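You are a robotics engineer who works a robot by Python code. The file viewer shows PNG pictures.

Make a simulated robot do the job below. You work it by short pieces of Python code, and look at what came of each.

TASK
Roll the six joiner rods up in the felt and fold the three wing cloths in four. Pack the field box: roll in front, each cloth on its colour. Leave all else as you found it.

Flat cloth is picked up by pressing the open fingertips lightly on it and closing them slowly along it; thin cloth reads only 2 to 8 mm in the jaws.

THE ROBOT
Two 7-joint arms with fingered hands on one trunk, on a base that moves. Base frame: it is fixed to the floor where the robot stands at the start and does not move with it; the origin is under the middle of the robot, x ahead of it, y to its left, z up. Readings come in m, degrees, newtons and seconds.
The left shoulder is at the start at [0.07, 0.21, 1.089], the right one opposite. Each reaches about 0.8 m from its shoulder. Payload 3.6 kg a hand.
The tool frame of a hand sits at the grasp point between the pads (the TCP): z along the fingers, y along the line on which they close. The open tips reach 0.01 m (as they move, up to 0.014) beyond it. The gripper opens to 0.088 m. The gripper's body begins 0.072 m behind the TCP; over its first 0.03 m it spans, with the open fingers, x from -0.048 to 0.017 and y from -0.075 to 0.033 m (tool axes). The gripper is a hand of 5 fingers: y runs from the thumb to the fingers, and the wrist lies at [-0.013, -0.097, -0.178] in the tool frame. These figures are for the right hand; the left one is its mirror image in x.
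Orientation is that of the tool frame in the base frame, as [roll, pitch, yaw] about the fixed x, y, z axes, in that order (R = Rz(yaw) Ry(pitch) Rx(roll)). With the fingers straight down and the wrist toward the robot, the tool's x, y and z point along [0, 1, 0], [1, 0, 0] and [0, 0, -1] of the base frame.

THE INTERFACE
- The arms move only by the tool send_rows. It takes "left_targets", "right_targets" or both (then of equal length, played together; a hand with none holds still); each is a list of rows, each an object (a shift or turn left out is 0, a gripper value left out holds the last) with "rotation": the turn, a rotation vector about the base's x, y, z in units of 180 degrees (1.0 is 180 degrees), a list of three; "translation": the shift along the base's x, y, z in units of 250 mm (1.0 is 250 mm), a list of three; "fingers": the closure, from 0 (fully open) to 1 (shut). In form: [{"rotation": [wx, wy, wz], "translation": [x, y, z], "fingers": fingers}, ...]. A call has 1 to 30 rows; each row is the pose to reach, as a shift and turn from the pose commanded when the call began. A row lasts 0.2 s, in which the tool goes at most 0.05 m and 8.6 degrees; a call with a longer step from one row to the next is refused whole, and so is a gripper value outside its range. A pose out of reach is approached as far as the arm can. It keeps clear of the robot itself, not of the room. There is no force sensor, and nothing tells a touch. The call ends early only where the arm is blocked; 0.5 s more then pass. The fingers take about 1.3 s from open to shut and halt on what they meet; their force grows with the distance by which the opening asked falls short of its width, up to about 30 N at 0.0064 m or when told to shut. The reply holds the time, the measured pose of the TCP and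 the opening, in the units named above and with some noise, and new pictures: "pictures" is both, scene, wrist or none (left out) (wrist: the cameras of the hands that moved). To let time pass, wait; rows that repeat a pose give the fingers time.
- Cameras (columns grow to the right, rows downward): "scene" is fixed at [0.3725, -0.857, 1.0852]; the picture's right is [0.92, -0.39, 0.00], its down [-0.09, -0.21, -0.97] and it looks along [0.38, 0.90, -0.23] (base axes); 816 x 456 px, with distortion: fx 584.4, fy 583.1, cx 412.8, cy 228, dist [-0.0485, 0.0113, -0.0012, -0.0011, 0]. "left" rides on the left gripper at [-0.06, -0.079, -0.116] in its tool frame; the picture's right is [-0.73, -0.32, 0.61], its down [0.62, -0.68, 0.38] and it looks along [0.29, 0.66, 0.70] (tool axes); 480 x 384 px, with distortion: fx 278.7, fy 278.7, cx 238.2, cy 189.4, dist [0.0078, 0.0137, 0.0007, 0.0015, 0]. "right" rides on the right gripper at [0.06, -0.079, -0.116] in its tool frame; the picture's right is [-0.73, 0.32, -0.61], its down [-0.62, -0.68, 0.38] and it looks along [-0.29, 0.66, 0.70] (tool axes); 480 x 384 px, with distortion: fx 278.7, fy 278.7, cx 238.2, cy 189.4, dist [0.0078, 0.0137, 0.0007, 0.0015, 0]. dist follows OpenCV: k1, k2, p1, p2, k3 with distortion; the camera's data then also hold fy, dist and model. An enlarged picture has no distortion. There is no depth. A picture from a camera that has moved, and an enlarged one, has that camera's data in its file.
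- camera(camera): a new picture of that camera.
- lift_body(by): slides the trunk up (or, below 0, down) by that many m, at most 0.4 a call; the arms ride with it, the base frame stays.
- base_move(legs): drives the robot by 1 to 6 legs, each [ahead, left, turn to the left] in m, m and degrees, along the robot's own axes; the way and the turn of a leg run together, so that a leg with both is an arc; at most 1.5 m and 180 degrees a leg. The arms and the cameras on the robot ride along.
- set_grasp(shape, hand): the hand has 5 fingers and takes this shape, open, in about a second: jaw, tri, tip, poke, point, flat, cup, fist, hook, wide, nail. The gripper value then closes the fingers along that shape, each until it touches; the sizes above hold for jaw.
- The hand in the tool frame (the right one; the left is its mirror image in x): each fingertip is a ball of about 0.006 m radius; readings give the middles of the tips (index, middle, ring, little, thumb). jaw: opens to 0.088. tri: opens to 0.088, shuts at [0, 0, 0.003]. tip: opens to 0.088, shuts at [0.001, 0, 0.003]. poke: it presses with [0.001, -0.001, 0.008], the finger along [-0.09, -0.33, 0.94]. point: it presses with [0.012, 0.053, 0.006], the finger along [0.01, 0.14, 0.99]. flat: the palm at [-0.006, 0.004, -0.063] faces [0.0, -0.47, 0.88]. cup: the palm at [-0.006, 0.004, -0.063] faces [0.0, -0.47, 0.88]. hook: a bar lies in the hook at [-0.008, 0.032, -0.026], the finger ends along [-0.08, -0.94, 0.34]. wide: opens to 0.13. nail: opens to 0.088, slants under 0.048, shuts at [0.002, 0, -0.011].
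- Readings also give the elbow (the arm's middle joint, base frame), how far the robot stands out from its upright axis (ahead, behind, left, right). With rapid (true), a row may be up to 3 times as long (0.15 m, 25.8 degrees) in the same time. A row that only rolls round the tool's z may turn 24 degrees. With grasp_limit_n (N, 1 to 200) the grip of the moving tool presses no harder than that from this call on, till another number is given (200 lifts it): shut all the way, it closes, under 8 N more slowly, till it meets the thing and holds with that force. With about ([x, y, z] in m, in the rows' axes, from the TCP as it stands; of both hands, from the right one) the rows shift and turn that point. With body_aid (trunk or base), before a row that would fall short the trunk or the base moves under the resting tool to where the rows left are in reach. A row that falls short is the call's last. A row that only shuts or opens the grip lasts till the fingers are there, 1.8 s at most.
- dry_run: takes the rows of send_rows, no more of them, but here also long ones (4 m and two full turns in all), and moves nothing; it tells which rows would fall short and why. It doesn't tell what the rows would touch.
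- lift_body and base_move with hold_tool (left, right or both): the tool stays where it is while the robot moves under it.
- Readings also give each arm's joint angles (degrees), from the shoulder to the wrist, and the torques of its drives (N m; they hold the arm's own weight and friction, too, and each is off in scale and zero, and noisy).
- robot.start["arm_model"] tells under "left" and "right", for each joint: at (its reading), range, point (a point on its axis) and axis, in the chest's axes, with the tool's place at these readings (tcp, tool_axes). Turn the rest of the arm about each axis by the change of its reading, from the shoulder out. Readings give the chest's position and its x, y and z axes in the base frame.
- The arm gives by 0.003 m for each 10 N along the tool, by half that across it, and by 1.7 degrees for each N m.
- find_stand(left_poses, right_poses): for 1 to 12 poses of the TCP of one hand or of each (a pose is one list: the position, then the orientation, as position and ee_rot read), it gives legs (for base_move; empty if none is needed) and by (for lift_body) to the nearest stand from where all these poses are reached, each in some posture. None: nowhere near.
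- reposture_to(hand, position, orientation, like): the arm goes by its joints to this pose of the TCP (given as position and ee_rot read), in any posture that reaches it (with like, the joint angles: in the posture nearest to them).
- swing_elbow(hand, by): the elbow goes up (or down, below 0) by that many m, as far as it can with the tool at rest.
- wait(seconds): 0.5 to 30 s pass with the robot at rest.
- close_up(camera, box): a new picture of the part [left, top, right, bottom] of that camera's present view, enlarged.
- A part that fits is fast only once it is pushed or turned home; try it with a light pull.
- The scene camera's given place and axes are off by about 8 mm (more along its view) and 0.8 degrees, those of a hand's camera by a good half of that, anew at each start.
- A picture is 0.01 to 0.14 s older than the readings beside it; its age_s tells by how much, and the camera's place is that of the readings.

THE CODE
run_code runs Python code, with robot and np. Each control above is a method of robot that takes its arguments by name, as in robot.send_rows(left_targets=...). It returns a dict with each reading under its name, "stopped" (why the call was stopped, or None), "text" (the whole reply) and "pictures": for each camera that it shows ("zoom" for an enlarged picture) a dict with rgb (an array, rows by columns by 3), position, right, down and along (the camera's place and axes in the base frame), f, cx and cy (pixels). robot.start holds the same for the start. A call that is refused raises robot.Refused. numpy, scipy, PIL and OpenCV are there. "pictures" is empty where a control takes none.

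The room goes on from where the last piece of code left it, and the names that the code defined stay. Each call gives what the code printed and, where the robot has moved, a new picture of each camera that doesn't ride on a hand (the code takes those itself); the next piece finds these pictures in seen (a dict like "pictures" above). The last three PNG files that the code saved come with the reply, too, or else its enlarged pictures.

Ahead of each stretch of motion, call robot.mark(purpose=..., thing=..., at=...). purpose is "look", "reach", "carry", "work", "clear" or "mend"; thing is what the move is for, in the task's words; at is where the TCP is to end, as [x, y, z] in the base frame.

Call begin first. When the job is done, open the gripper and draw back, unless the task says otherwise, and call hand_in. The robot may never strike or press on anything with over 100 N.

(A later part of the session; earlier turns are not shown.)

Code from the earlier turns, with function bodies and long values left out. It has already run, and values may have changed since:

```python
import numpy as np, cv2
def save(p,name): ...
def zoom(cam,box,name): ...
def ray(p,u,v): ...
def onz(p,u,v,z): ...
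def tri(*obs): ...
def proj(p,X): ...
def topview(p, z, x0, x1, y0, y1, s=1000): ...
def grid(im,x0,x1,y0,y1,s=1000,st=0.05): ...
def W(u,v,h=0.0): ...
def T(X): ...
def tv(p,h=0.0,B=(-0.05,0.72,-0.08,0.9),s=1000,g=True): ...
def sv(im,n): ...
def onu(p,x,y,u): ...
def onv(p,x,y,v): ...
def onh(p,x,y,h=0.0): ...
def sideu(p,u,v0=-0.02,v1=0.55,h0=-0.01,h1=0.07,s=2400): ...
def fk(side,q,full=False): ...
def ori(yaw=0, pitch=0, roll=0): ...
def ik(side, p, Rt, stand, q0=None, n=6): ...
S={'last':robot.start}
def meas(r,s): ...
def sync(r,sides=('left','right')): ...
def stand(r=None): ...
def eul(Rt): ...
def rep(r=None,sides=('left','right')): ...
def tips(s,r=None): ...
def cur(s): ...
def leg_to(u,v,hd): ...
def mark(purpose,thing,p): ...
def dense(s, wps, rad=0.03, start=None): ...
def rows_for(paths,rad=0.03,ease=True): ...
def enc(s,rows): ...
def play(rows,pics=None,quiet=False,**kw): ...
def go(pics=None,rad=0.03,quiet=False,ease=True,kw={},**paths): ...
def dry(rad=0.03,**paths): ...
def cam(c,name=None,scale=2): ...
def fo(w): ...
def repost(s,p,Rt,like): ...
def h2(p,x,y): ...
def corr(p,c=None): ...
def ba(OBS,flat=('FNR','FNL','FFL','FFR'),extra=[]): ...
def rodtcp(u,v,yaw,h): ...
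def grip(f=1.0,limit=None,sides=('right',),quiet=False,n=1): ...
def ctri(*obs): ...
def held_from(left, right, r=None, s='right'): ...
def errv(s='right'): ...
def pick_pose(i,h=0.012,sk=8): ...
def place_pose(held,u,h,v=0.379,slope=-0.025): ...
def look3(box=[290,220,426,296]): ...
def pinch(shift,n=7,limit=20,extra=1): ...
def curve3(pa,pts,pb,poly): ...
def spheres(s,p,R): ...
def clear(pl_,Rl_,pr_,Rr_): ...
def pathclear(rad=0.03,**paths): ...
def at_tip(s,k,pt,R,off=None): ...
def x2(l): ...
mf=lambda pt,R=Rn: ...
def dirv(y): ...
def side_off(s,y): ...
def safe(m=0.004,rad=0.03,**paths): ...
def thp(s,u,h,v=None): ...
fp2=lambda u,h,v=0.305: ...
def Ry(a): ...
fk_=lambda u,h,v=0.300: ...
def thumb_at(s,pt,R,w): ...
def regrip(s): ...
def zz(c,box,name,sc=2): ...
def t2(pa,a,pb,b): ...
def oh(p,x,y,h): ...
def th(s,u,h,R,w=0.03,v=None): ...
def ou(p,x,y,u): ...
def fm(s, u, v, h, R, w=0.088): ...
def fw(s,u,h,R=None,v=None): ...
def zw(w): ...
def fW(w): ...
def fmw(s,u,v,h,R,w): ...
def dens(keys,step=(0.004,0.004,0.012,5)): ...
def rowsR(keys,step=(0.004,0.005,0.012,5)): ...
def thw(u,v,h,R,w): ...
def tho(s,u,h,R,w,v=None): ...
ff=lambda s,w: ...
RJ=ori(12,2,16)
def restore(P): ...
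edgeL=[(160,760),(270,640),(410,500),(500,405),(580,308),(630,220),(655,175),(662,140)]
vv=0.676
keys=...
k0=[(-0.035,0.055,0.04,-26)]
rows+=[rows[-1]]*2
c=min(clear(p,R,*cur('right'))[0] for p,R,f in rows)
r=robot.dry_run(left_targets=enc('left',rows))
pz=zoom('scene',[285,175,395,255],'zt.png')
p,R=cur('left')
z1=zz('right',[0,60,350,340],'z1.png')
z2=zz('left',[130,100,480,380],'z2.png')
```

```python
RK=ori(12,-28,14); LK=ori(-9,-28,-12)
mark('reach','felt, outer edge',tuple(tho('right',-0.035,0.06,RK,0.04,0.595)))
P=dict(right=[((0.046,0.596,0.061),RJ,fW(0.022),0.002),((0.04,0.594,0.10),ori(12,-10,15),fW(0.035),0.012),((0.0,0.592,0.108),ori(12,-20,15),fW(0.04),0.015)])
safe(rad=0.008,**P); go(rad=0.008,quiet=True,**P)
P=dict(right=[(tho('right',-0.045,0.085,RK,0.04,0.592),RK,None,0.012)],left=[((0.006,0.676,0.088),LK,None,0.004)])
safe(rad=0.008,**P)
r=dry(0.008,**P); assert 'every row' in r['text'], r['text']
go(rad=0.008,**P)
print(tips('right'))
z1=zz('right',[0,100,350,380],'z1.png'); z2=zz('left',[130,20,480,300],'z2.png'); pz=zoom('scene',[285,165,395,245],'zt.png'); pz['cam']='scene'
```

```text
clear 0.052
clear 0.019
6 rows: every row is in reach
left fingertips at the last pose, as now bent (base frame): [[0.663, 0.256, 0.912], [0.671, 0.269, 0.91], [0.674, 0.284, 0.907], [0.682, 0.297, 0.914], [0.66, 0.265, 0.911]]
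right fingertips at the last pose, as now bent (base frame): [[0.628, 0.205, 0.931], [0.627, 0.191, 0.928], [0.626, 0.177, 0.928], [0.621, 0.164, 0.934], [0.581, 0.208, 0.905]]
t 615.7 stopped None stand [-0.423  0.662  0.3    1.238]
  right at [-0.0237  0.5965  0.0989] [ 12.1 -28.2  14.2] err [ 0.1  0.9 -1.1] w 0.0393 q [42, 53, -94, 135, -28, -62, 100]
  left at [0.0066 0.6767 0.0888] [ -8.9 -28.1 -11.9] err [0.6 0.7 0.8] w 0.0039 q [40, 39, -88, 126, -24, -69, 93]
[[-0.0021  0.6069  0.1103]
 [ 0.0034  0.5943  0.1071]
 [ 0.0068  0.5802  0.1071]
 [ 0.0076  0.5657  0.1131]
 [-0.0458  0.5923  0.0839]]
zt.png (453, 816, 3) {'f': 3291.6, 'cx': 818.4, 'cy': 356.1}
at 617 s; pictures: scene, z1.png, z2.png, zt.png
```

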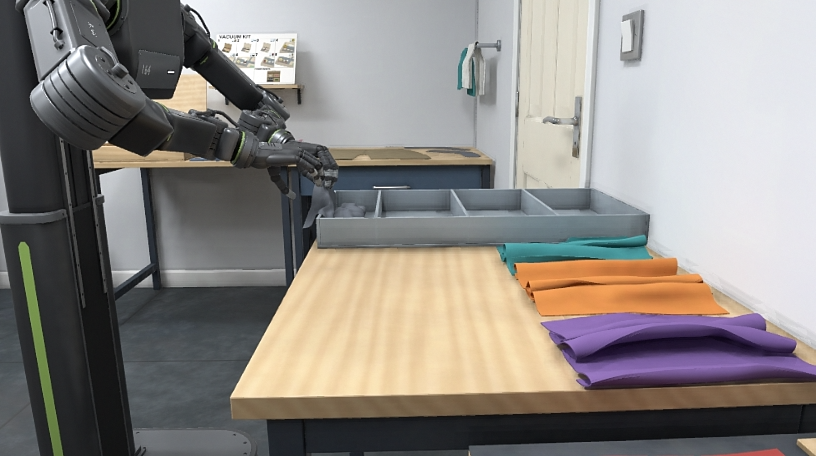

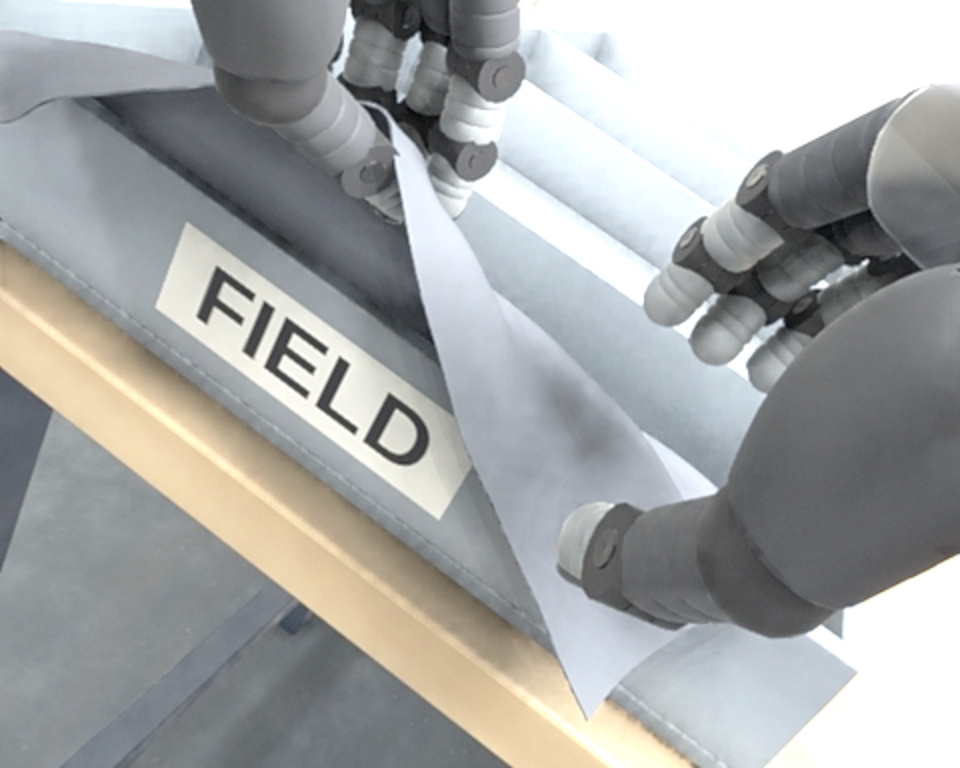

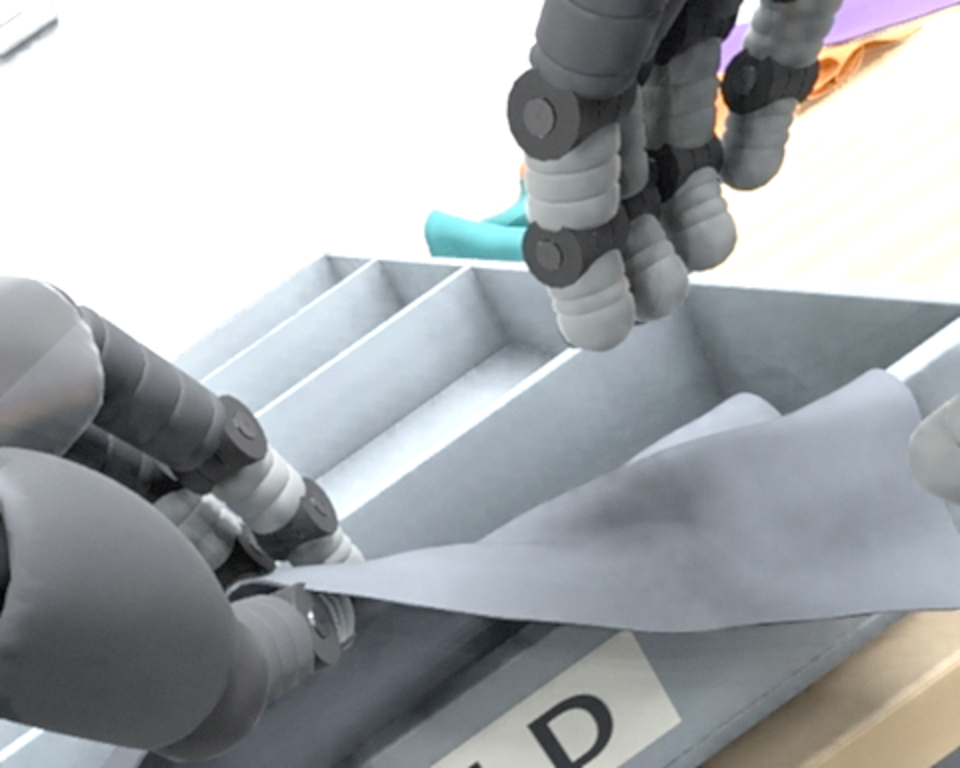

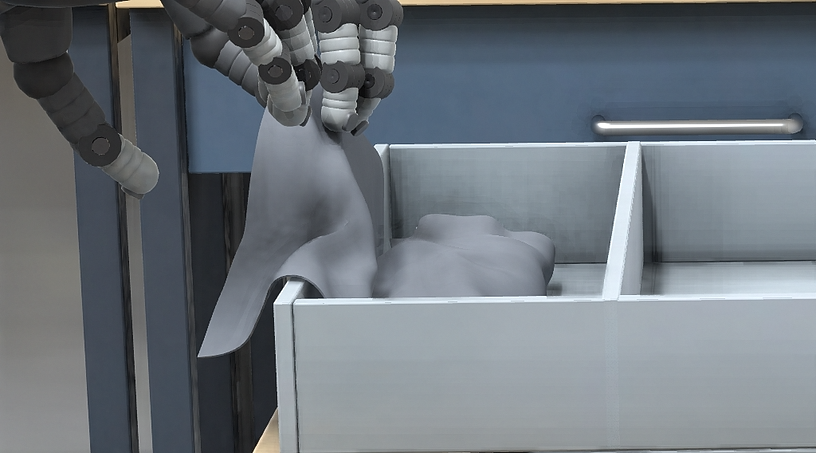

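```python
sc=[(2*x+.5,2*y+.5) for x,y in [(272,100),(263,118),(255,160),(245,222),(225,285),(198,356)]]
for q in curve3(z1,[(408,235),(422,300),(450,400),(490,500),(540,610),(589,715)],pz,sc): print('edge',np.round(q[0],4),q[1])
for q in curve3(z1,[(422,300),(450,400),(490,500),(540,610)],z2,[(300,585),(450,608),(600,628),(700,631),(850,615),(955,607)]): print('edge2',np.round(q[0],4),q[1])
```

```text
edge [-0.0135  0.6604  0.091 ] 0.6
edge [-0.0152  0.6503  0.0809] 0.6
edge [-0.0165  0.6336  0.0651] 0.7
edge [-0.0186  0.6139  0.0515] 0.5
edge [-0.0215  0.591   0.038 ] 0.7
edge [-0.0253  0.5692  0.0265] 2.7
edge2 [-0.0236  0.6473  0.0865] 0.0
edge2 [-0.0254  0.6314  0.0721] 0.1
edge2 [-0.0301  0.6127  0.0619] 0.1
edge2 [-0.0316  0.5917  0.0483] 0.0
at 617 s; pictures: none, as the robot has not moved
```

```python
vv=0.606
keys=[(-0.045,0.085,0.04,-28),(-0.044,0.05,0.055,-34),(-0.034,0.020,0.06,-38),(-0.013,0.019,0.058,-39),(-0.011,0.044,0.032,-37),(-0.009,0.058,0.013,-36),(-0.008,0.066,0,-34)]
rows=[]
for u,h,w,p in dens(keys,(0.008,0.009,0.009,5)):
    R=ori(11,p,12); rows.append((tho('right',u,h,R,w,vv if u>-0.0445 else 0.598),R,fW(w) if w>1e-6 else 1.0))
rows+=[rows[-1]]*2
c=min(clear(*cur('left'),p,R)[0] for p,R,f in rows); print(len(rows),c); assert c>0.006
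r=robot.dry_run(right_targets=enc('right',rows)); assert 'every row' in r['text'], r['text']
play({'right':rows},grasp_limit_n=16)
go(right=[((0.004,0.603,0.087),ori(11,-28,12),None,0.005)])
z1=zz('right',[0,60,350,340],'z1.png'); z2=zz('left',[130,100,480,380],'z2.png'); pz=zoom('scene',[285,165,395,245],'zt.png'); pz['cam']='scene'
```

```text
21 0.005
Traceback (most recent call last):
  File "code222", line 8, in <module>
    c=min(clear(*cur('left'),p,R)[0] for p,R,f in rows); print(len(rows),c); assert c>0.006
                                                                                    ^^^^^^^
AssertionError
at 617 s; pictures: none, as the robot has not moved
```

```python
vv=0.603
rows=[]
for u,h,w,p in dens(keys,(0.008,0.009,0.009,5)):
    R=ori(15,p,13); rows.append((tho('right',u,h,R,w,vv+0.2*(u+0.012)),R,fW(w) if w>1e-6 else 1.0))
rows+=[rows[-1]]*2
c=min(clear(*cur('left'),p,R)[0] for p,R,f in rows); print(len(rows),c); assert c>0.006
r=robot.dry_run(right_targets=enc('right',rows)); assert 'every row' in r['text'], r['text']
play({'right':rows},grasp_limit_n=16)
P=dict(right=[((0.004,0.603,0.087),ori(13,-28,13),None,0.005)]); safe(**P); go(**P)
z1=zz('right',[0,60,350,340],'z1.png'); z2=zz('left',[130,100,480,380],'z2.png'); pz=zoom('scene',[285,165,395,245],'zt.png'); pz['cam']='scene'
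```

```text
21 0.019
t 621.4 stopped None stand [-0.423  0.662  0.3    1.241]
  right at [-0.0049  0.6047  0.0702] [ 15.  -33.9  12.8] err [-0.2  0.8 -1.8] w 0.0002 q [40, 50, -95, 126, -40, -56, 106]
clear 0.005
t 623.0 stopped None stand [-0.423  0.662  0.3    1.241]
  right at [0.0035 0.603  0.0863] [ 12.9 -28.   13. ] err [-0.5  0.  -0.7] w 0.0002 q [44, 50, -93, 129, -26, -59, 100]
zt.png (453, 816, 3) {'f': 3291.6, 'cx': 818.4, 'cy': 356.1}
at 623 s; pictures: scene, z1.png, z2.png, zt.png
```

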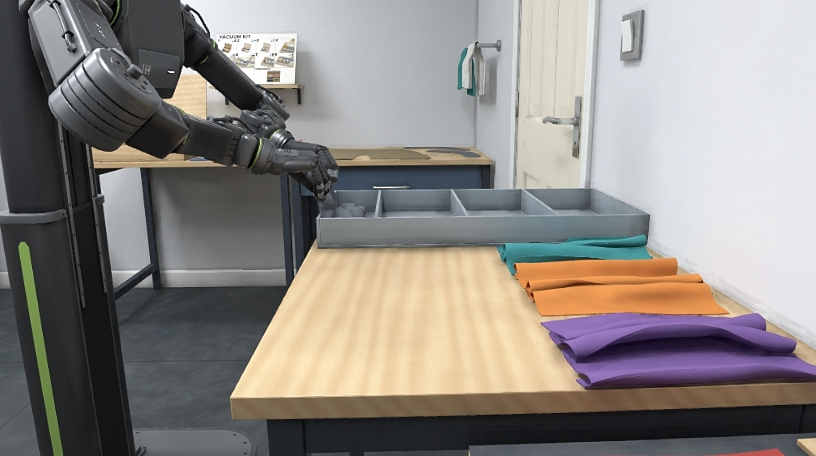

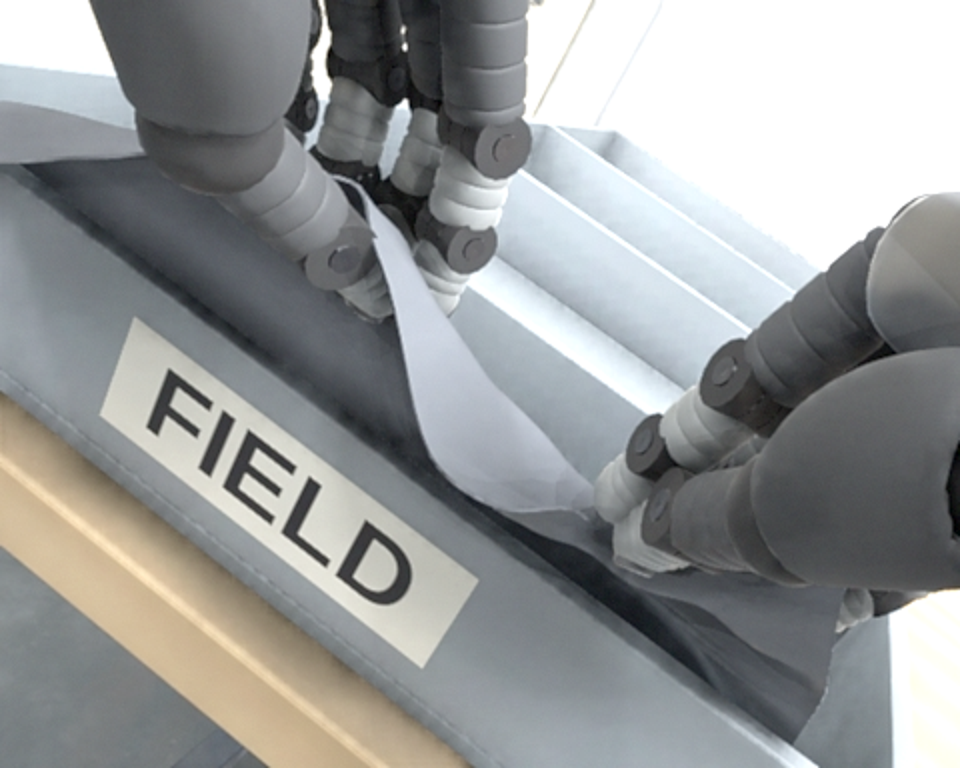

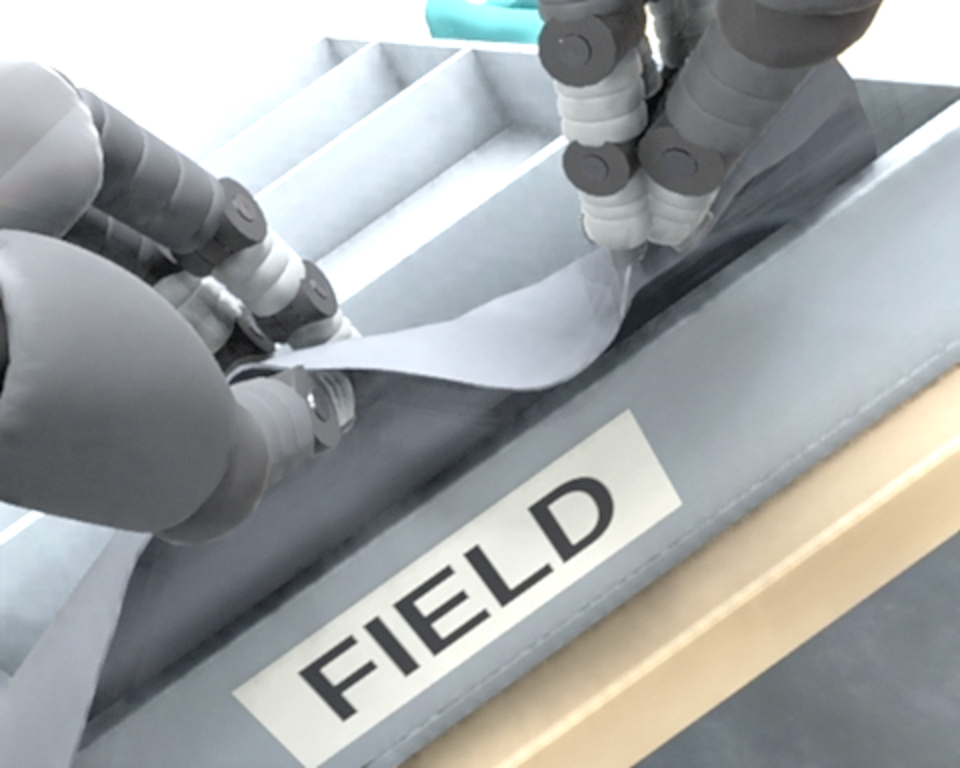

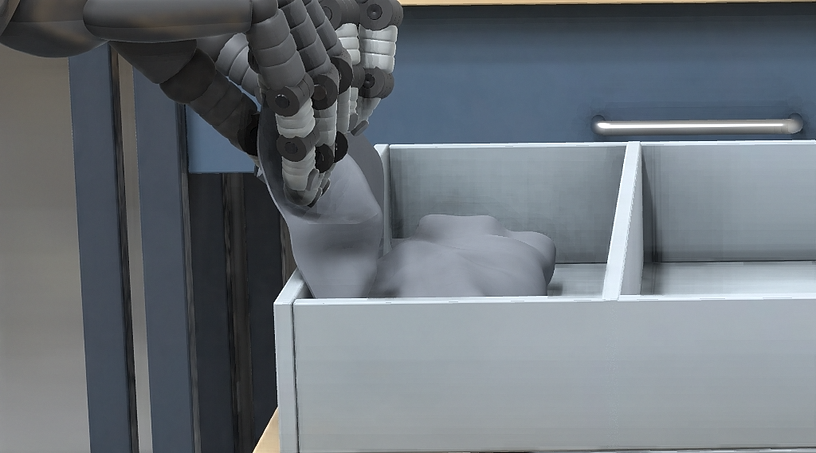

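```python
rows=[]
for v_,u,h,w,p in dens([(0.676,0.003,0.085,0.004,-28),(0.678,0.003,0.084,0.012,-32),(0.71,0.002,0.079,0.012,-36),(0.74,0.003,0.076,0.012,-36),(0.742,0.003,0.079,0.0,-33)],(0.008,0.01,0.01,0.006,5)):
    R=ori(-8,p,-9); rows.append((tho('left',u,h,R,w,v_),R,fo(w) if w>1e-6 else 1.0))
rows+=[rows[-1]]*2
c=[clear(p,R,*cur('right'))[0] for p,R,f in rows]; print(len(rows),np.round(c,3))
if min(c)<0.003:
    rows=[]
    for v_,u,h,w,p,rl in dens([(0.676,0.003,0.085,0.004,-28,-12),(0.68,0.003,0.084,0.012,-32,-13),(0.71,0.002,0.079,0.012,-36,-11),(0.74,0.003,0.076,0.012,-36,-9),(0.742,0.003,0.079,0.0,-33,-9)],(0.008,0.01,0.01,0.006,5,5)):
        R=ori(-10,p,rl); rows.append((tho('left',u,h,R,w,v_),R,fo(w) if w>1e-6 else 1.0))
    rows+=[rows[-1]]*2
    c=[clear(p,R,*cur('right'))[0] for p,R,f in rows]; print(len(rows),np.round(c,3))
assert min(c)>=0.003
r=robot.dry_run(left_targets=enc('left',rows)); assert 'every row' in r['text'], r['text']
mark('reach','felt, outer edge',tuple(rows[-1][0]))
play({'left':rows},grasp_limit_n=16)
z1=zz('right',[0,20,350,300],'z1.png'); z2=zz('left',[130,100,480,380],'z2.png'); pz=zoom('scene',[285,165,395,245],'zt.png'); pz['cam']='scene'
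```

```text
14 [-0.004 -0.002  0.006  0.015  0.024  0.033  0.04   0.048  0.055  0.063
  0.063  0.063  0.063  0.063]
14 [0.011 0.014 0.021 0.028 0.035 0.042 0.049 0.055 0.061 0.068 0.068 0.069
 0.069 0.069]
t 626.4 stopped None stand [-0.423  0.662  0.3    1.241]
  left at [0.0065 0.7424 0.0866] [-10.  -33.4  -9. ] err [0.2 0.4 1.6] w 0.0002 q [37, 51, -88, 129, -34, -62, 98]
zt.png (453, 816, 3) {'f': 3291.6, 'cx': 818.4, 'cy': 356.1}
at 626 s; pictures: scene, z1.png, z2.png, zt.png
```

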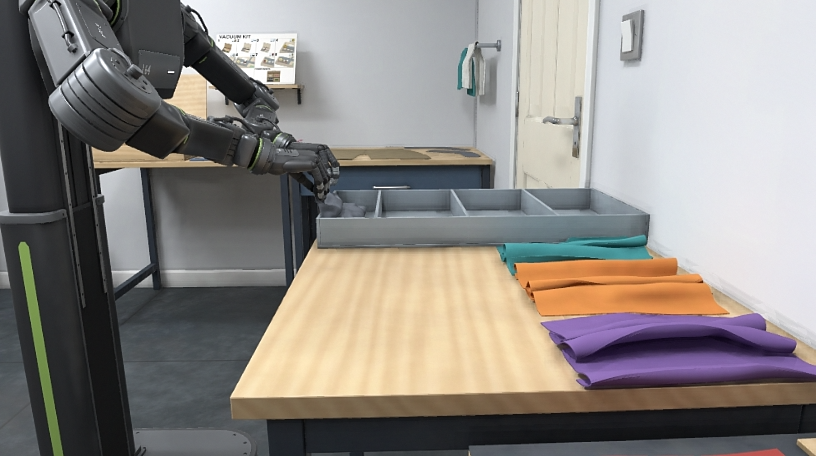

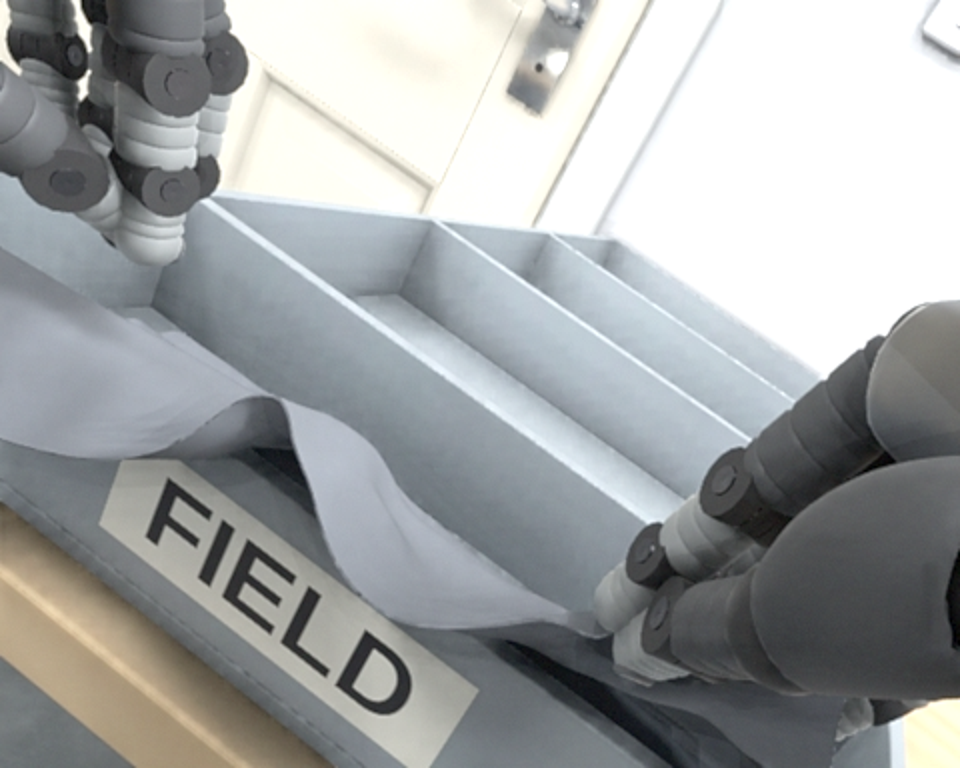

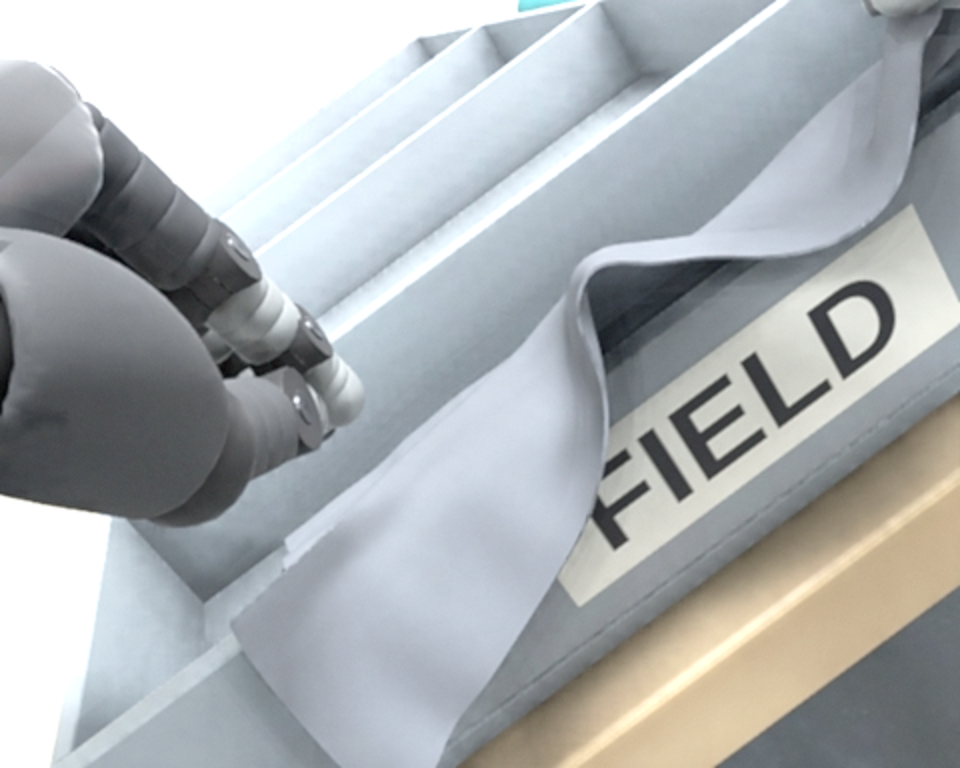

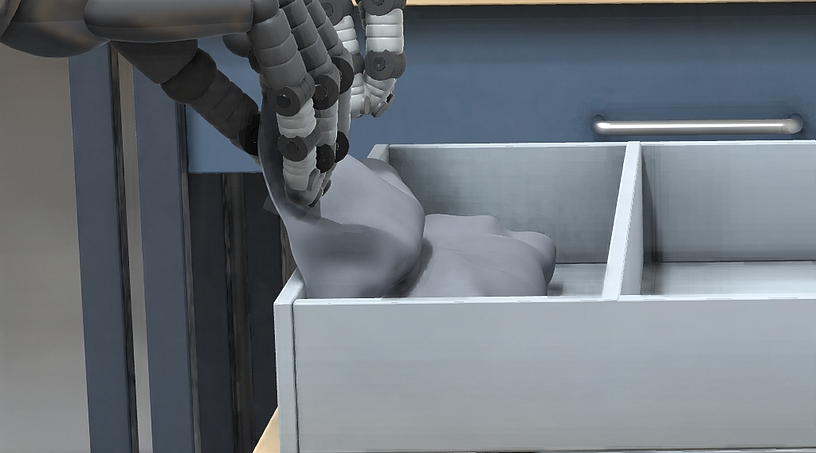

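```python
edgeR=[(0,440),(60,457),(120,460),(170,445),(220,412),(260,397),(285,402),(295,450),(320,530),(360,595),(420,626),(520,625)]
for q in curve3(z2,[(460,720),(520,635),(570,555),(600,480),(605,400),(585,320),(590,280),(620,263),(700,258),(800,255),(880,215)],z1,edgeR): print('edge',np.round(q[0],4),q[1])
print([ou(z2,*xy,-0.002) for xy in [(440,760),(460,720),(520,635),(570,555),(600,480)]])
print(np.round(onv(corr(pz),263,208,0.70),4))
```

```text
edge [0.0053 0.7601 0.0091] 9.6
edge [-0.0135  0.7369  0.0361] 0.3
edge [-0.0131  0.721   0.0433] 0.0
edge [-0.0123  0.7088  0.0516] 0.2
edge [0.0363 0.6897 0.0288] 0.1
edge [0.0083 0.6902 0.0666] 0.2
edge [-0.0019  0.6882  0.0787] 0.0
edge [-0.007   0.6836  0.0807] 0.0
edge [-0.0115  0.6731  0.0749] 0.1
edge [0.0166 0.6415 0.0433] 0.1
edge [-0.0529  0.6715  0.0918] 0.1
[array([-0.002 ,  0.7667,  0.0116]), array([-0.002 ,  0.7582,  0.0167]), array([-0.002 ,  0.738 ,  0.0248]), array([-0.002 ,  0.7205,  0.0331]), array([-0.002 ,  0.7073,  0.043 ])]
[-0.0211  0.7     0.0518]
at 626 s; pictures: none, as the robot has not moved
```

```python
vv=0.722
keys=[(0.003,0.079,0.0,-33),(-0.02,0.075,0.025,-34),(-0.036,0.055,0.045,-37),(-0.033,0.028,0.052,-39),(-0.02,0.019,0.052,-40),(-0.003,0.021,0.048,-40),(-0.003,0.037,0.030,-39),(-0.004,0.049,0.014,-38),(-0.005,0.057,0.0,-36)]
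rows=[]; D_=dens(keys,(0.009,0.009,0.009,5))
for i,(u,h,w,p) in enumerate(D_):
    R=ori(-10,p,-9); rows.append((tho('left',u,h,R,w,vv+0.02*max(0,1-(i+1)/6)),R,fo(w) if w>1e-6 else 1.0))
rows+=[rows[-1]]*2
c=min(clear(p,R,*cur('right'))[0] for p,R,f in rows); print(len(rows),c); assert c>0.008
r=robot.dry_run(left_targets=enc('left',rows)); assert 'every row' in r['text'], r['text']
mark('mend','felt, outer edge',tuple(rows[-1][0]))
play({'left':rows},grasp_limit_n=16)
P=dict(left=[((0.0,0.722,0.072),ori(-10,-34,-9),None,0.003),((0.005,0.722,0.085),ori(-9,-26,-9),None,0.004)]); safe(rad=0.004,**P); go(rad=0.004,**P)
z1=zz('right',[0,20,350,300],'z1.png'); z2=zz('left',[130,100,480,380],'z2.png'); pz=zoom('scene',[285,165,395,245],'zt.png'); pz['cam']='scene'
```

```text
21 0.056
t 631.3 stopped None stand [-0.423  0.662  0.3    1.24 ]
  left at [-0.002   0.7235  0.065 ] [-10.  -36.4  -9.2] err [-0.   1.5  1.8] w 0.0002 q [34, 46, -91, 124, -43, -64, 102]
clear 0.043
t 633.6 stopped None stand [-0.423  0.662  0.3    1.24 ]
  left at [0.005  0.7227 0.0859] [ -9.2 -26.1  -8.9] err [-0.   0.7  0.9] w 0.0002 q [40, 46, -88, 130, -21, -68, 92]
zt.png (453, 816, 3) {'f': 3291.6, 'cx': 818.4, 'cy': 356.1}
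at 636 s; pictures: scene, z1.png, z2.png, zt.png
```

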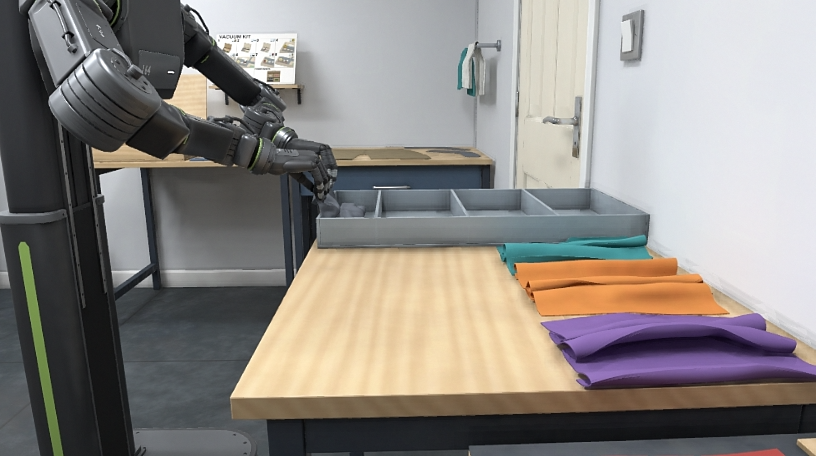

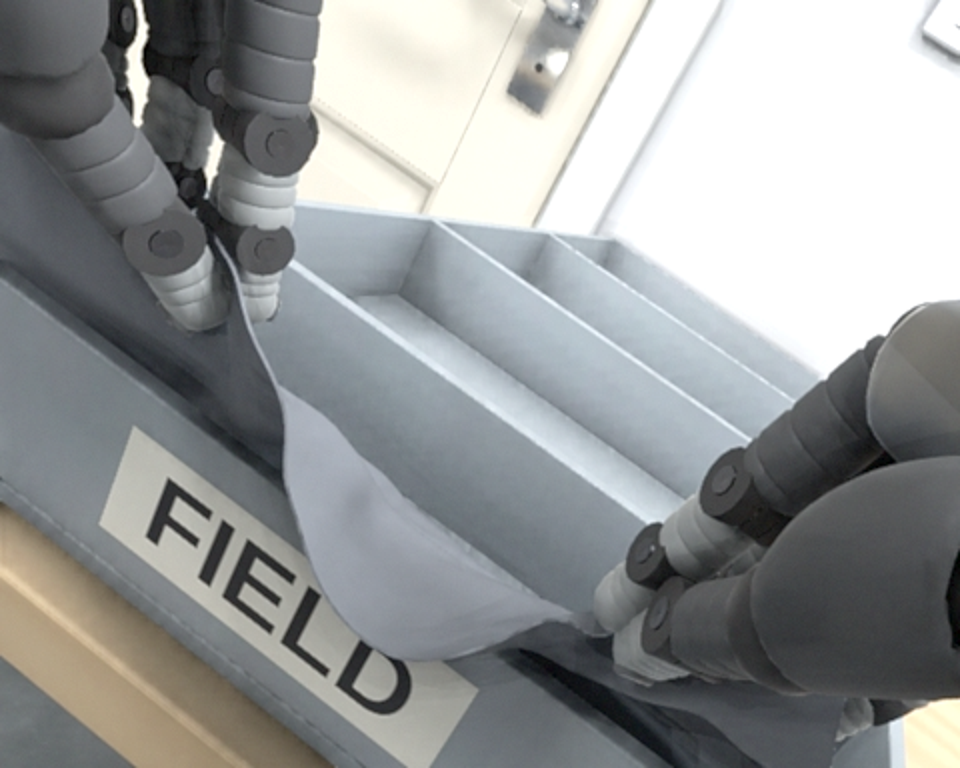

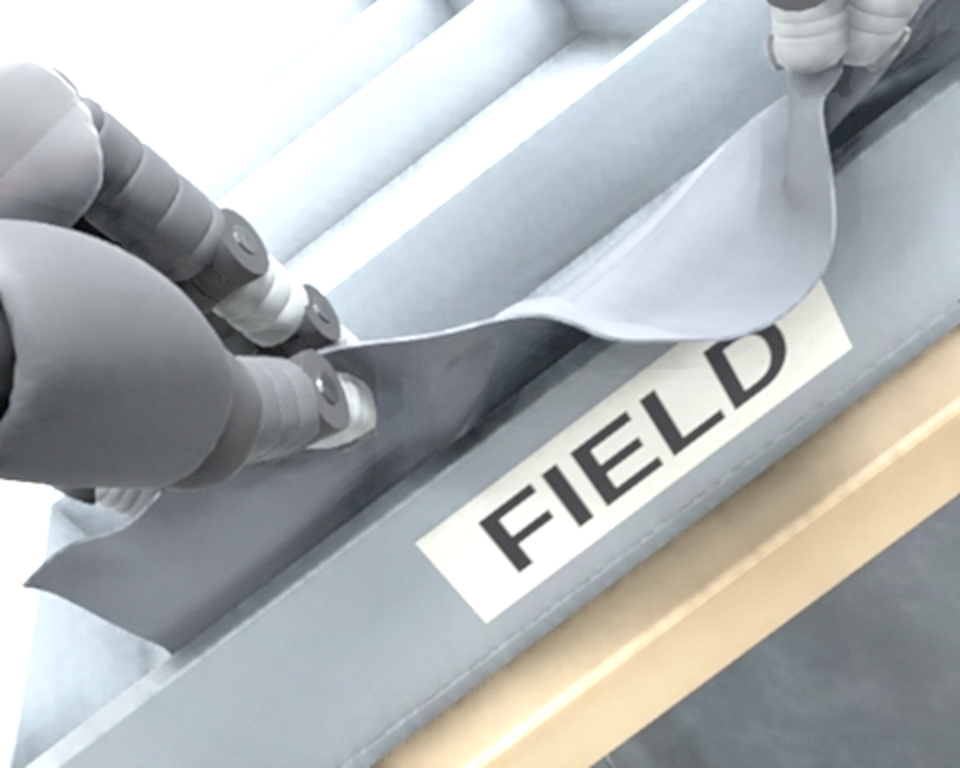

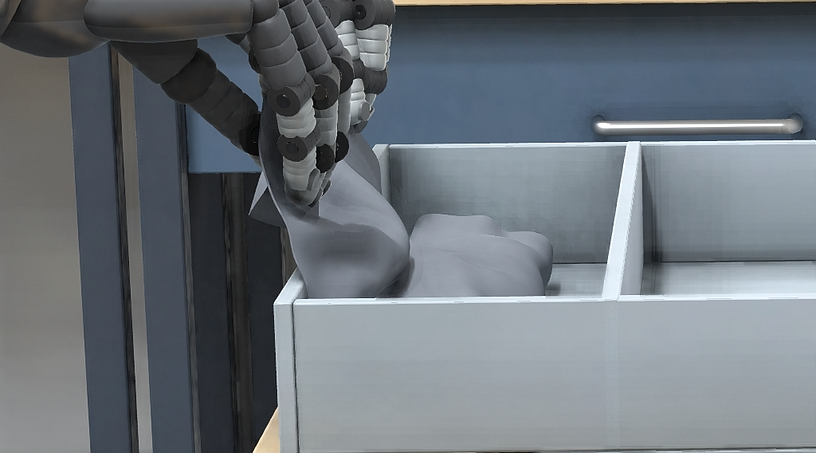

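```python
RM=ori(10,-16,11); LM=ori(-9,-16,-10)
P=dict(right=[((0.012,0.592,0.096),ori(12,-22,12),None,0.005),((0.036,0.585,0.097),RM,None,0.006)],left=[((0.012,0.725,0.094),ori(-9,-22,-9),None,0.005),((0.036,0.727,0.094),LM,None,0.006)])
safe(rad=0.006,**P)
r=dry(0.006,**P); assert 'every row' in r['text'], r['text']
mark('work','felt, outer flap',(0.036,0.585,0.097))
go(rad=0.006,**P)
z1=zz('right',[0,100,350,380],'z1.png'); z2=zz('left',[130,100,480,380],'z2.png'); pz=zoom('scene',[295,160,405,240],'zt.png'); pz['cam']='scene'
```

```text
clear 0.044
9 rows: every row is in reach
left fingertips at the last pose, as now bent (base frame): [[0.71, 0.293, 0.914], [0.712, 0.305, 0.912], [0.72, 0.321, 0.912], [0.725, 0.334, 0.92], [0.705, 0.3, 0.913]]
right fingertips at the last pose, as now bent (base frame): [[0.659, 0.178, 0.916], [0.657, 0.161, 0.912], [0.651, 0.149, 0.912], [0.647, 0.135, 0.92], [0.654, 0.171, 0.913]]
t 642.6 stopped None stand [-0.423  0.662  0.3    1.24 ]
  right at [0.0355 0.5877 0.0946] [  9.8 -15.9  11. ] err [-0.5  2.7 -2.4] w 0.0002 q [56, 49, -92, 127, 2, -61, 92]
  left at [0.0358 0.729  0.0947] [ -8.8 -16.1  -9.9] err [-0.2  2.   0.7] w 0.0002 q [49, 46, -84, 126, 2, -65, 86]
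zt.png (453, 816, 3) {'f': 3291.6, 'cx': 762.3, 'cy': 384.5}
at 645 s; pictures: scene, z1.png, z2.png, zt.png
```

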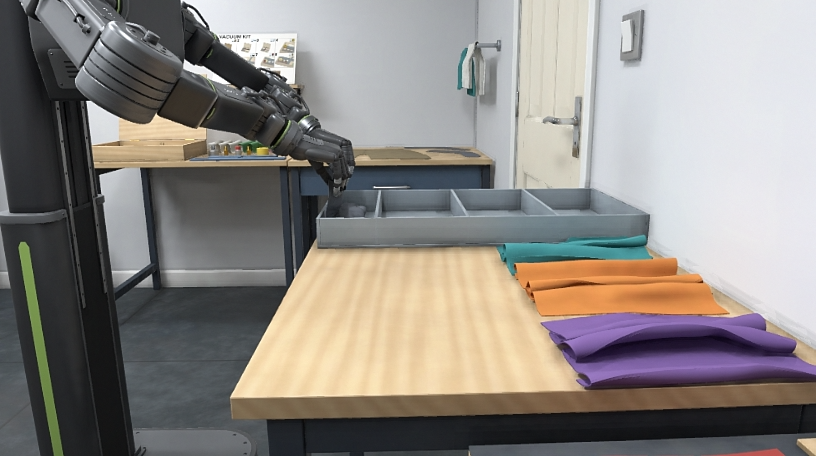

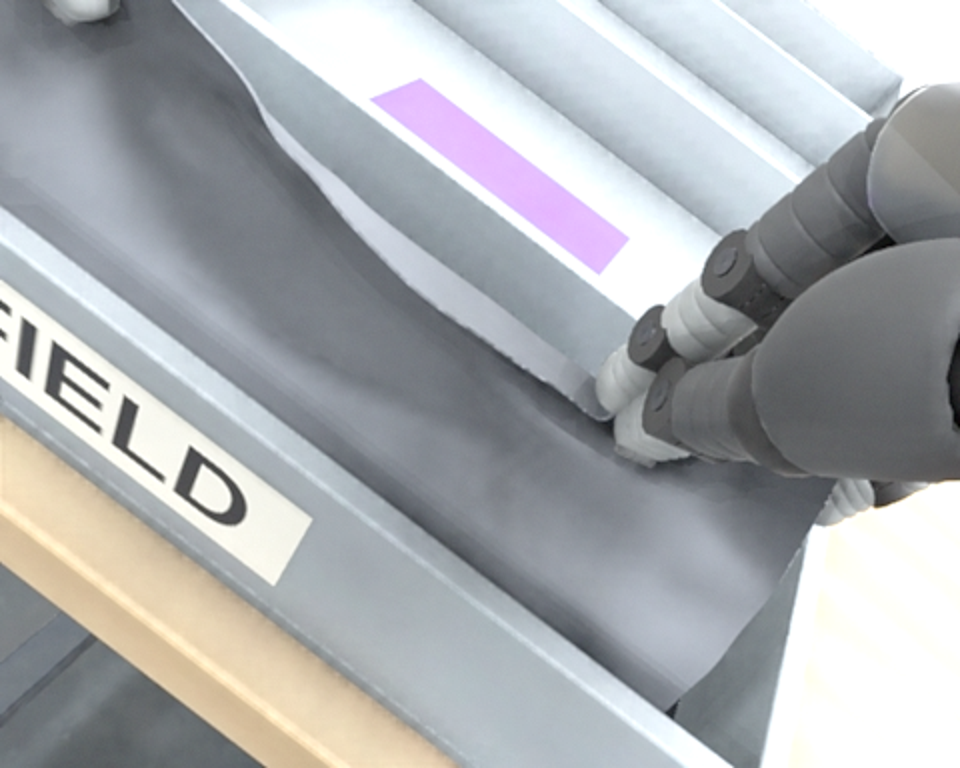

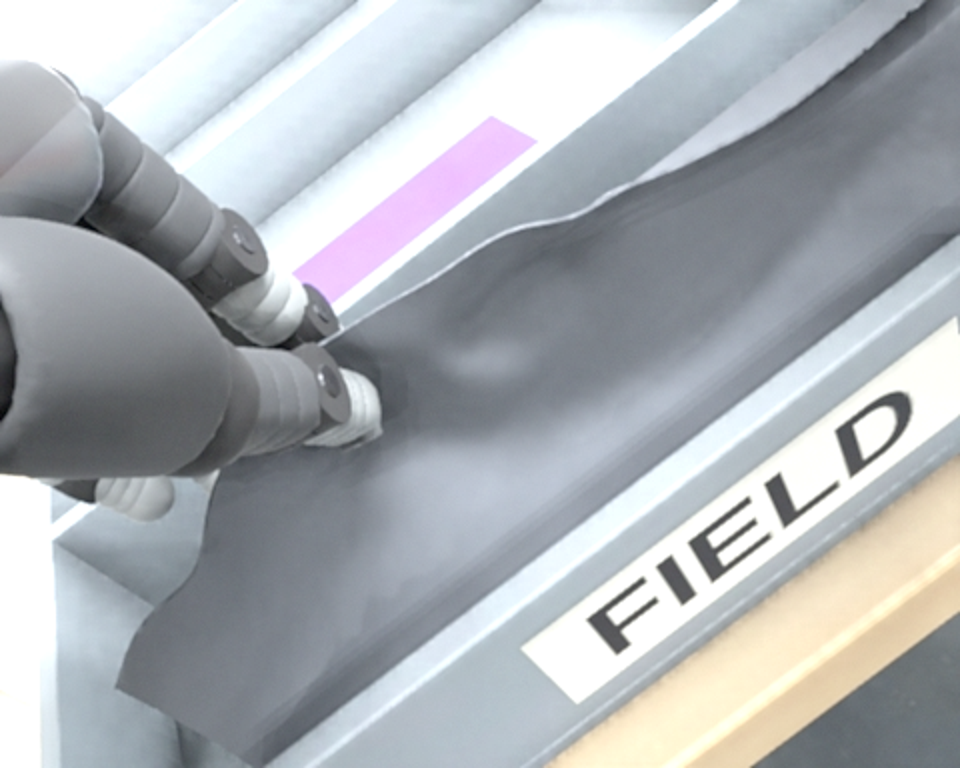

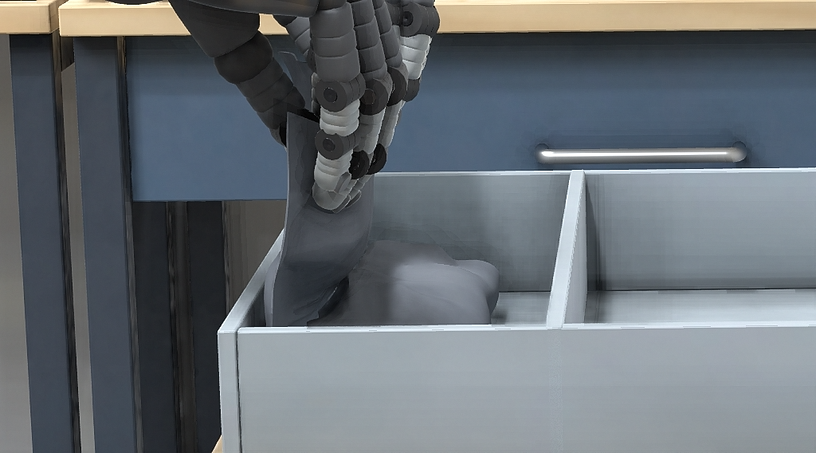

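```python
RN=ori(5,-24,13); LN=ori(-5,-24,-12)
P=dict(right=[((0.06,0.585,0.093),ori(8,-18,12),None,0.007),((0.081,0.585,0.075),ori(6,-22,13),None,0.006),((0.086,0.585,0.052),RN,None,0.005)],
       left=[((0.06,0.727,0.092),ori(-8,-18,-11),None,0.007),((0.081,0.727,0.073),ori(-6,-22,-12),None,0.006),((0.086,0.727,0.049),LN,None,0.005)])
safe(rad=0.01,**P)
r=dry(0.01,**P); assert 'every row' in r['text'], r['text']
go(rad=0.01,**P)
print(tips('left'),tips('right'))
z1=zz('right',[0,100,350,380],'z1.png'); z2=zz('left',[130,100,480,380],'z2.png'); pz=zoom('scene',[295,160,405,240],'zt.png'); pz['cam']='scene'
```

```text
clear 0.042
14 rows: every row is in reach
left fingertips at the last pose, as now bent (base frame): [[0.757, 0.274, 0.87], [0.758, 0.288, 0.866], [0.765, 0.303, 0.866], [0.77, 0.316, 0.873], [0.751, 0.281, 0.868]]
right fingertips at the last pose, as now bent (base frame): [[0.706, 0.159, 0.871], [0.704, 0.142, 0.867], [0.696, 0.131, 0.867], [0.69, 0.117, 0.873], [0.701, 0.153, 0.868]]
t 652.6 stopped None stand [-0.423  0.662  0.3    1.241]
  right at [0.0845 0.585  0.0505] [  4.9 -23.9  12.8] err [-1.5  0.  -1.5] w 0.0002 q [48, 44, -90, 112, -15, -55, 101]
  left at [0.0859 0.7274 0.0495] [ -5.1 -23.8 -12. ] err [-0.1  0.4  0.5] w 0.0002 q [43, 41, -83, 111, -15, -55, 95]
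[[0.0916 0.7198 0.0489]
 [0.0874 0.7333 0.0444]
 [0.0885 0.7496 0.0449]
 [0.0884 0.7638 0.0517]
 [0.0838 0.7239 0.0464]] [[0.0868 0.5929 0.0485]
 [0.0904 0.5757 0.0457]
 [0.0874 0.5627 0.0458]
 [0.0864 0.5476 0.0529]
 [0.084  0.5845 0.0465]]
zt.png (453, 816, 3) {'f': 3291.6, 'cx': 762.3, 'cy': 384.5}
at 653 s; pictures: scene, z1.png, z2.png, zt.png
```

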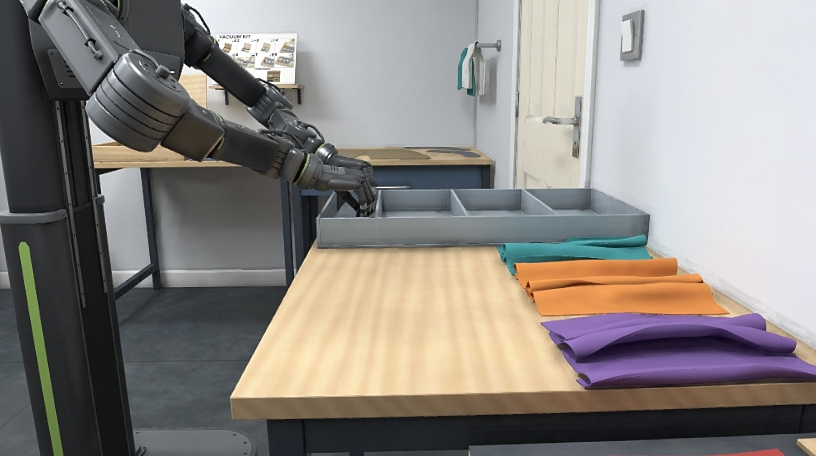

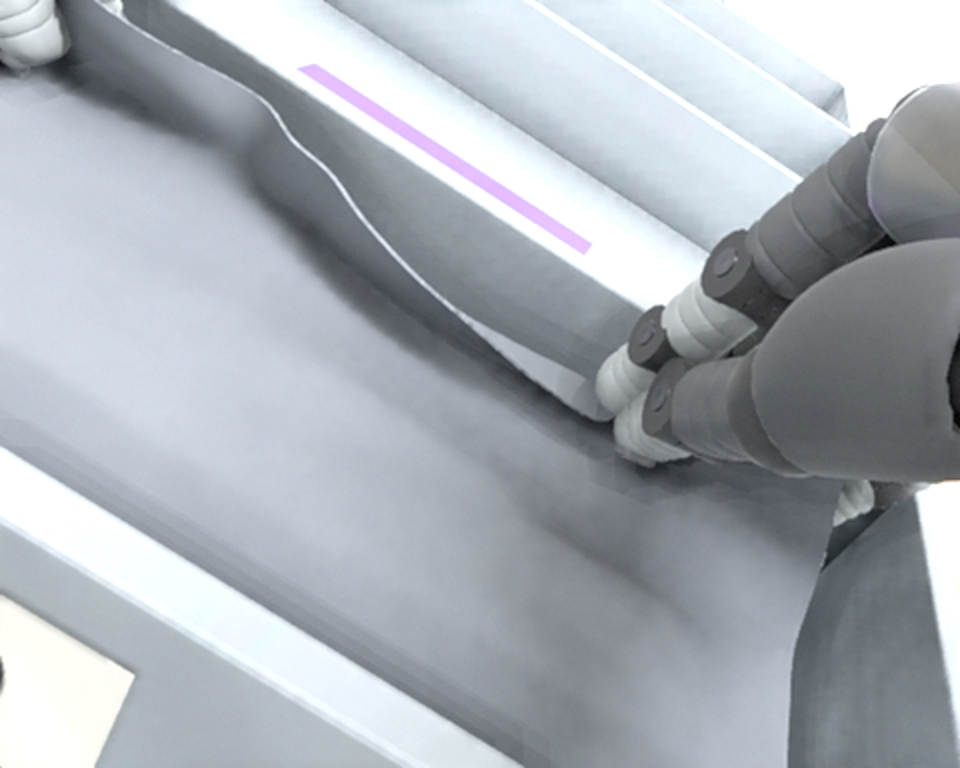

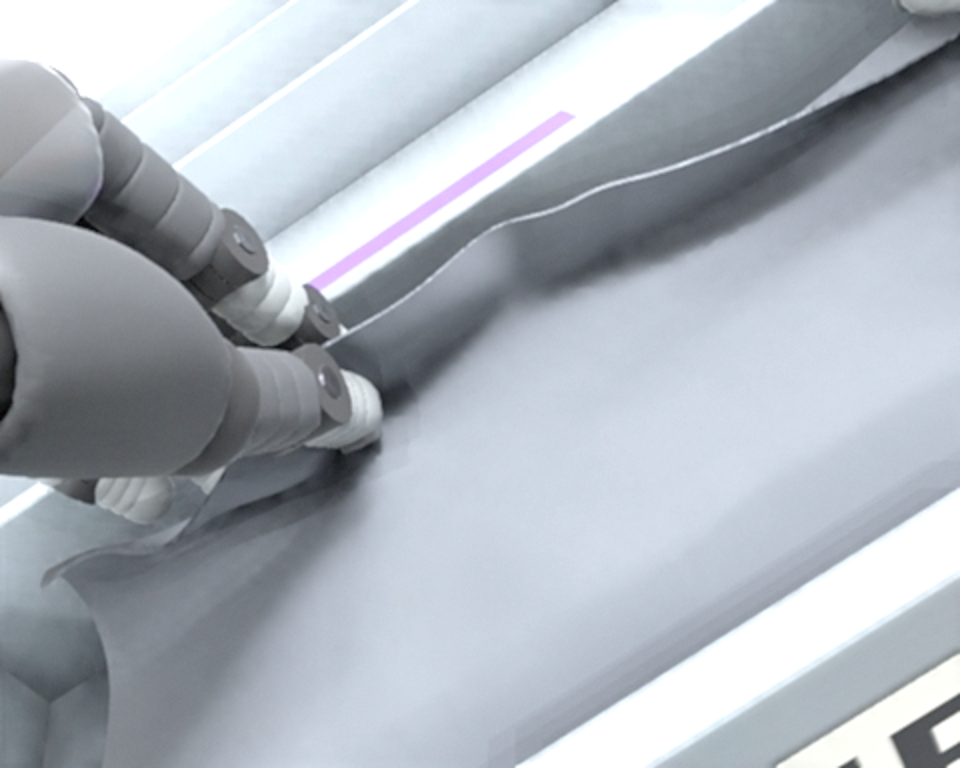

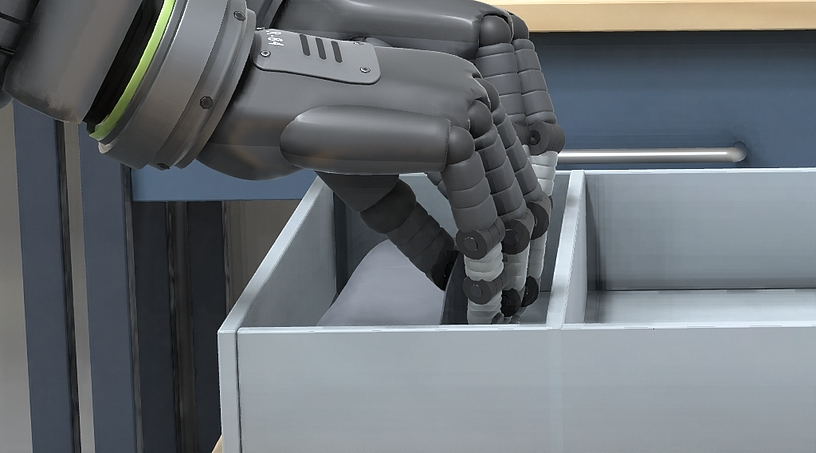

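```python
keys=[(0.081,0.046,0,-24,12),(0.083,0.044,0.003,-35,9),(0.084,0.044,0.016,-42,8),(0.085,0.044,0.034,-40,8),(0.088,0.043,0.05,-24,8),(0.096,0.040,0.055,-10,8),(0.0995,0.031,0.055,-4,8),(0.0995,0.016,0.055,-4,8)]
rows={}
for s,v_,sg in (('right',0.590,1),('left',0.735,-1)):
    v0=0.5845 if s=='right' else 0.7255
    D_=dens(keys,(0.004,0.004,0.009,6,4)); rows[s]=[]
    for i,(u,h,w,p,rl) in enumerate(D_):
        R=ori(6*sg,p,rl*sg); vv_=v0+(v_-v0)*np.clip((i-4)/5,0,1)
        rows[s].append((tho(s,u,h-(0.001 if s=='left' else 0),R,w,vv_),R,ff(s,w)))
c=min(clear(a[0],a[1],b[0],b[1])[0] for a,b in zip(rows['left'],rows['right'])); print(len(rows['left']),c); assert c>0.005
r=robot.dry_run(left_targets=enc('left',rows['left']),right_targets=enc('right',rows['right'])); assert 'every row' in r['text'], r['text']
mark('work','felt, outer end',tuple(rows['right'][-1][0]))
play(rows)
print(tips('left')[4],tips('right')[4])
z1=zz('right',[0,100,350,380],'z1.png'); z2=zz('left',[130,100,480,380],'z2.png'); pz=zoom('scene',[295,160,405,240],'zt.png'); pz['cam']='scene'
```

```text
19 0.015
t 657.4 stopped None stand [-0.423  0.662  0.3    1.24 ]
  right at [0.1311 0.5943 0.0202] [ 5.7 -4.1  7.9] err [-1.5  1.3 -1.4] w 0.0528 q [59, 34, -91, 94, 22, -52, 81]
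  left at [0.1336 0.7322 0.0219] [-6.  -4.3 -8.1] err [1.1 0.2 1.3] w 0.0559 q [56, 34, -86, 94, 22, -52, 76]
[0.0999 0.7353 0.0165] [0.0977 0.5919 0.0151]
zt.png (453, 816, 3) {'f': 3291.6, 'cx': 762.3, 'cy': 384.5}
at 658 s; pictures: scene, z1.png, z2.png, zt.png
```

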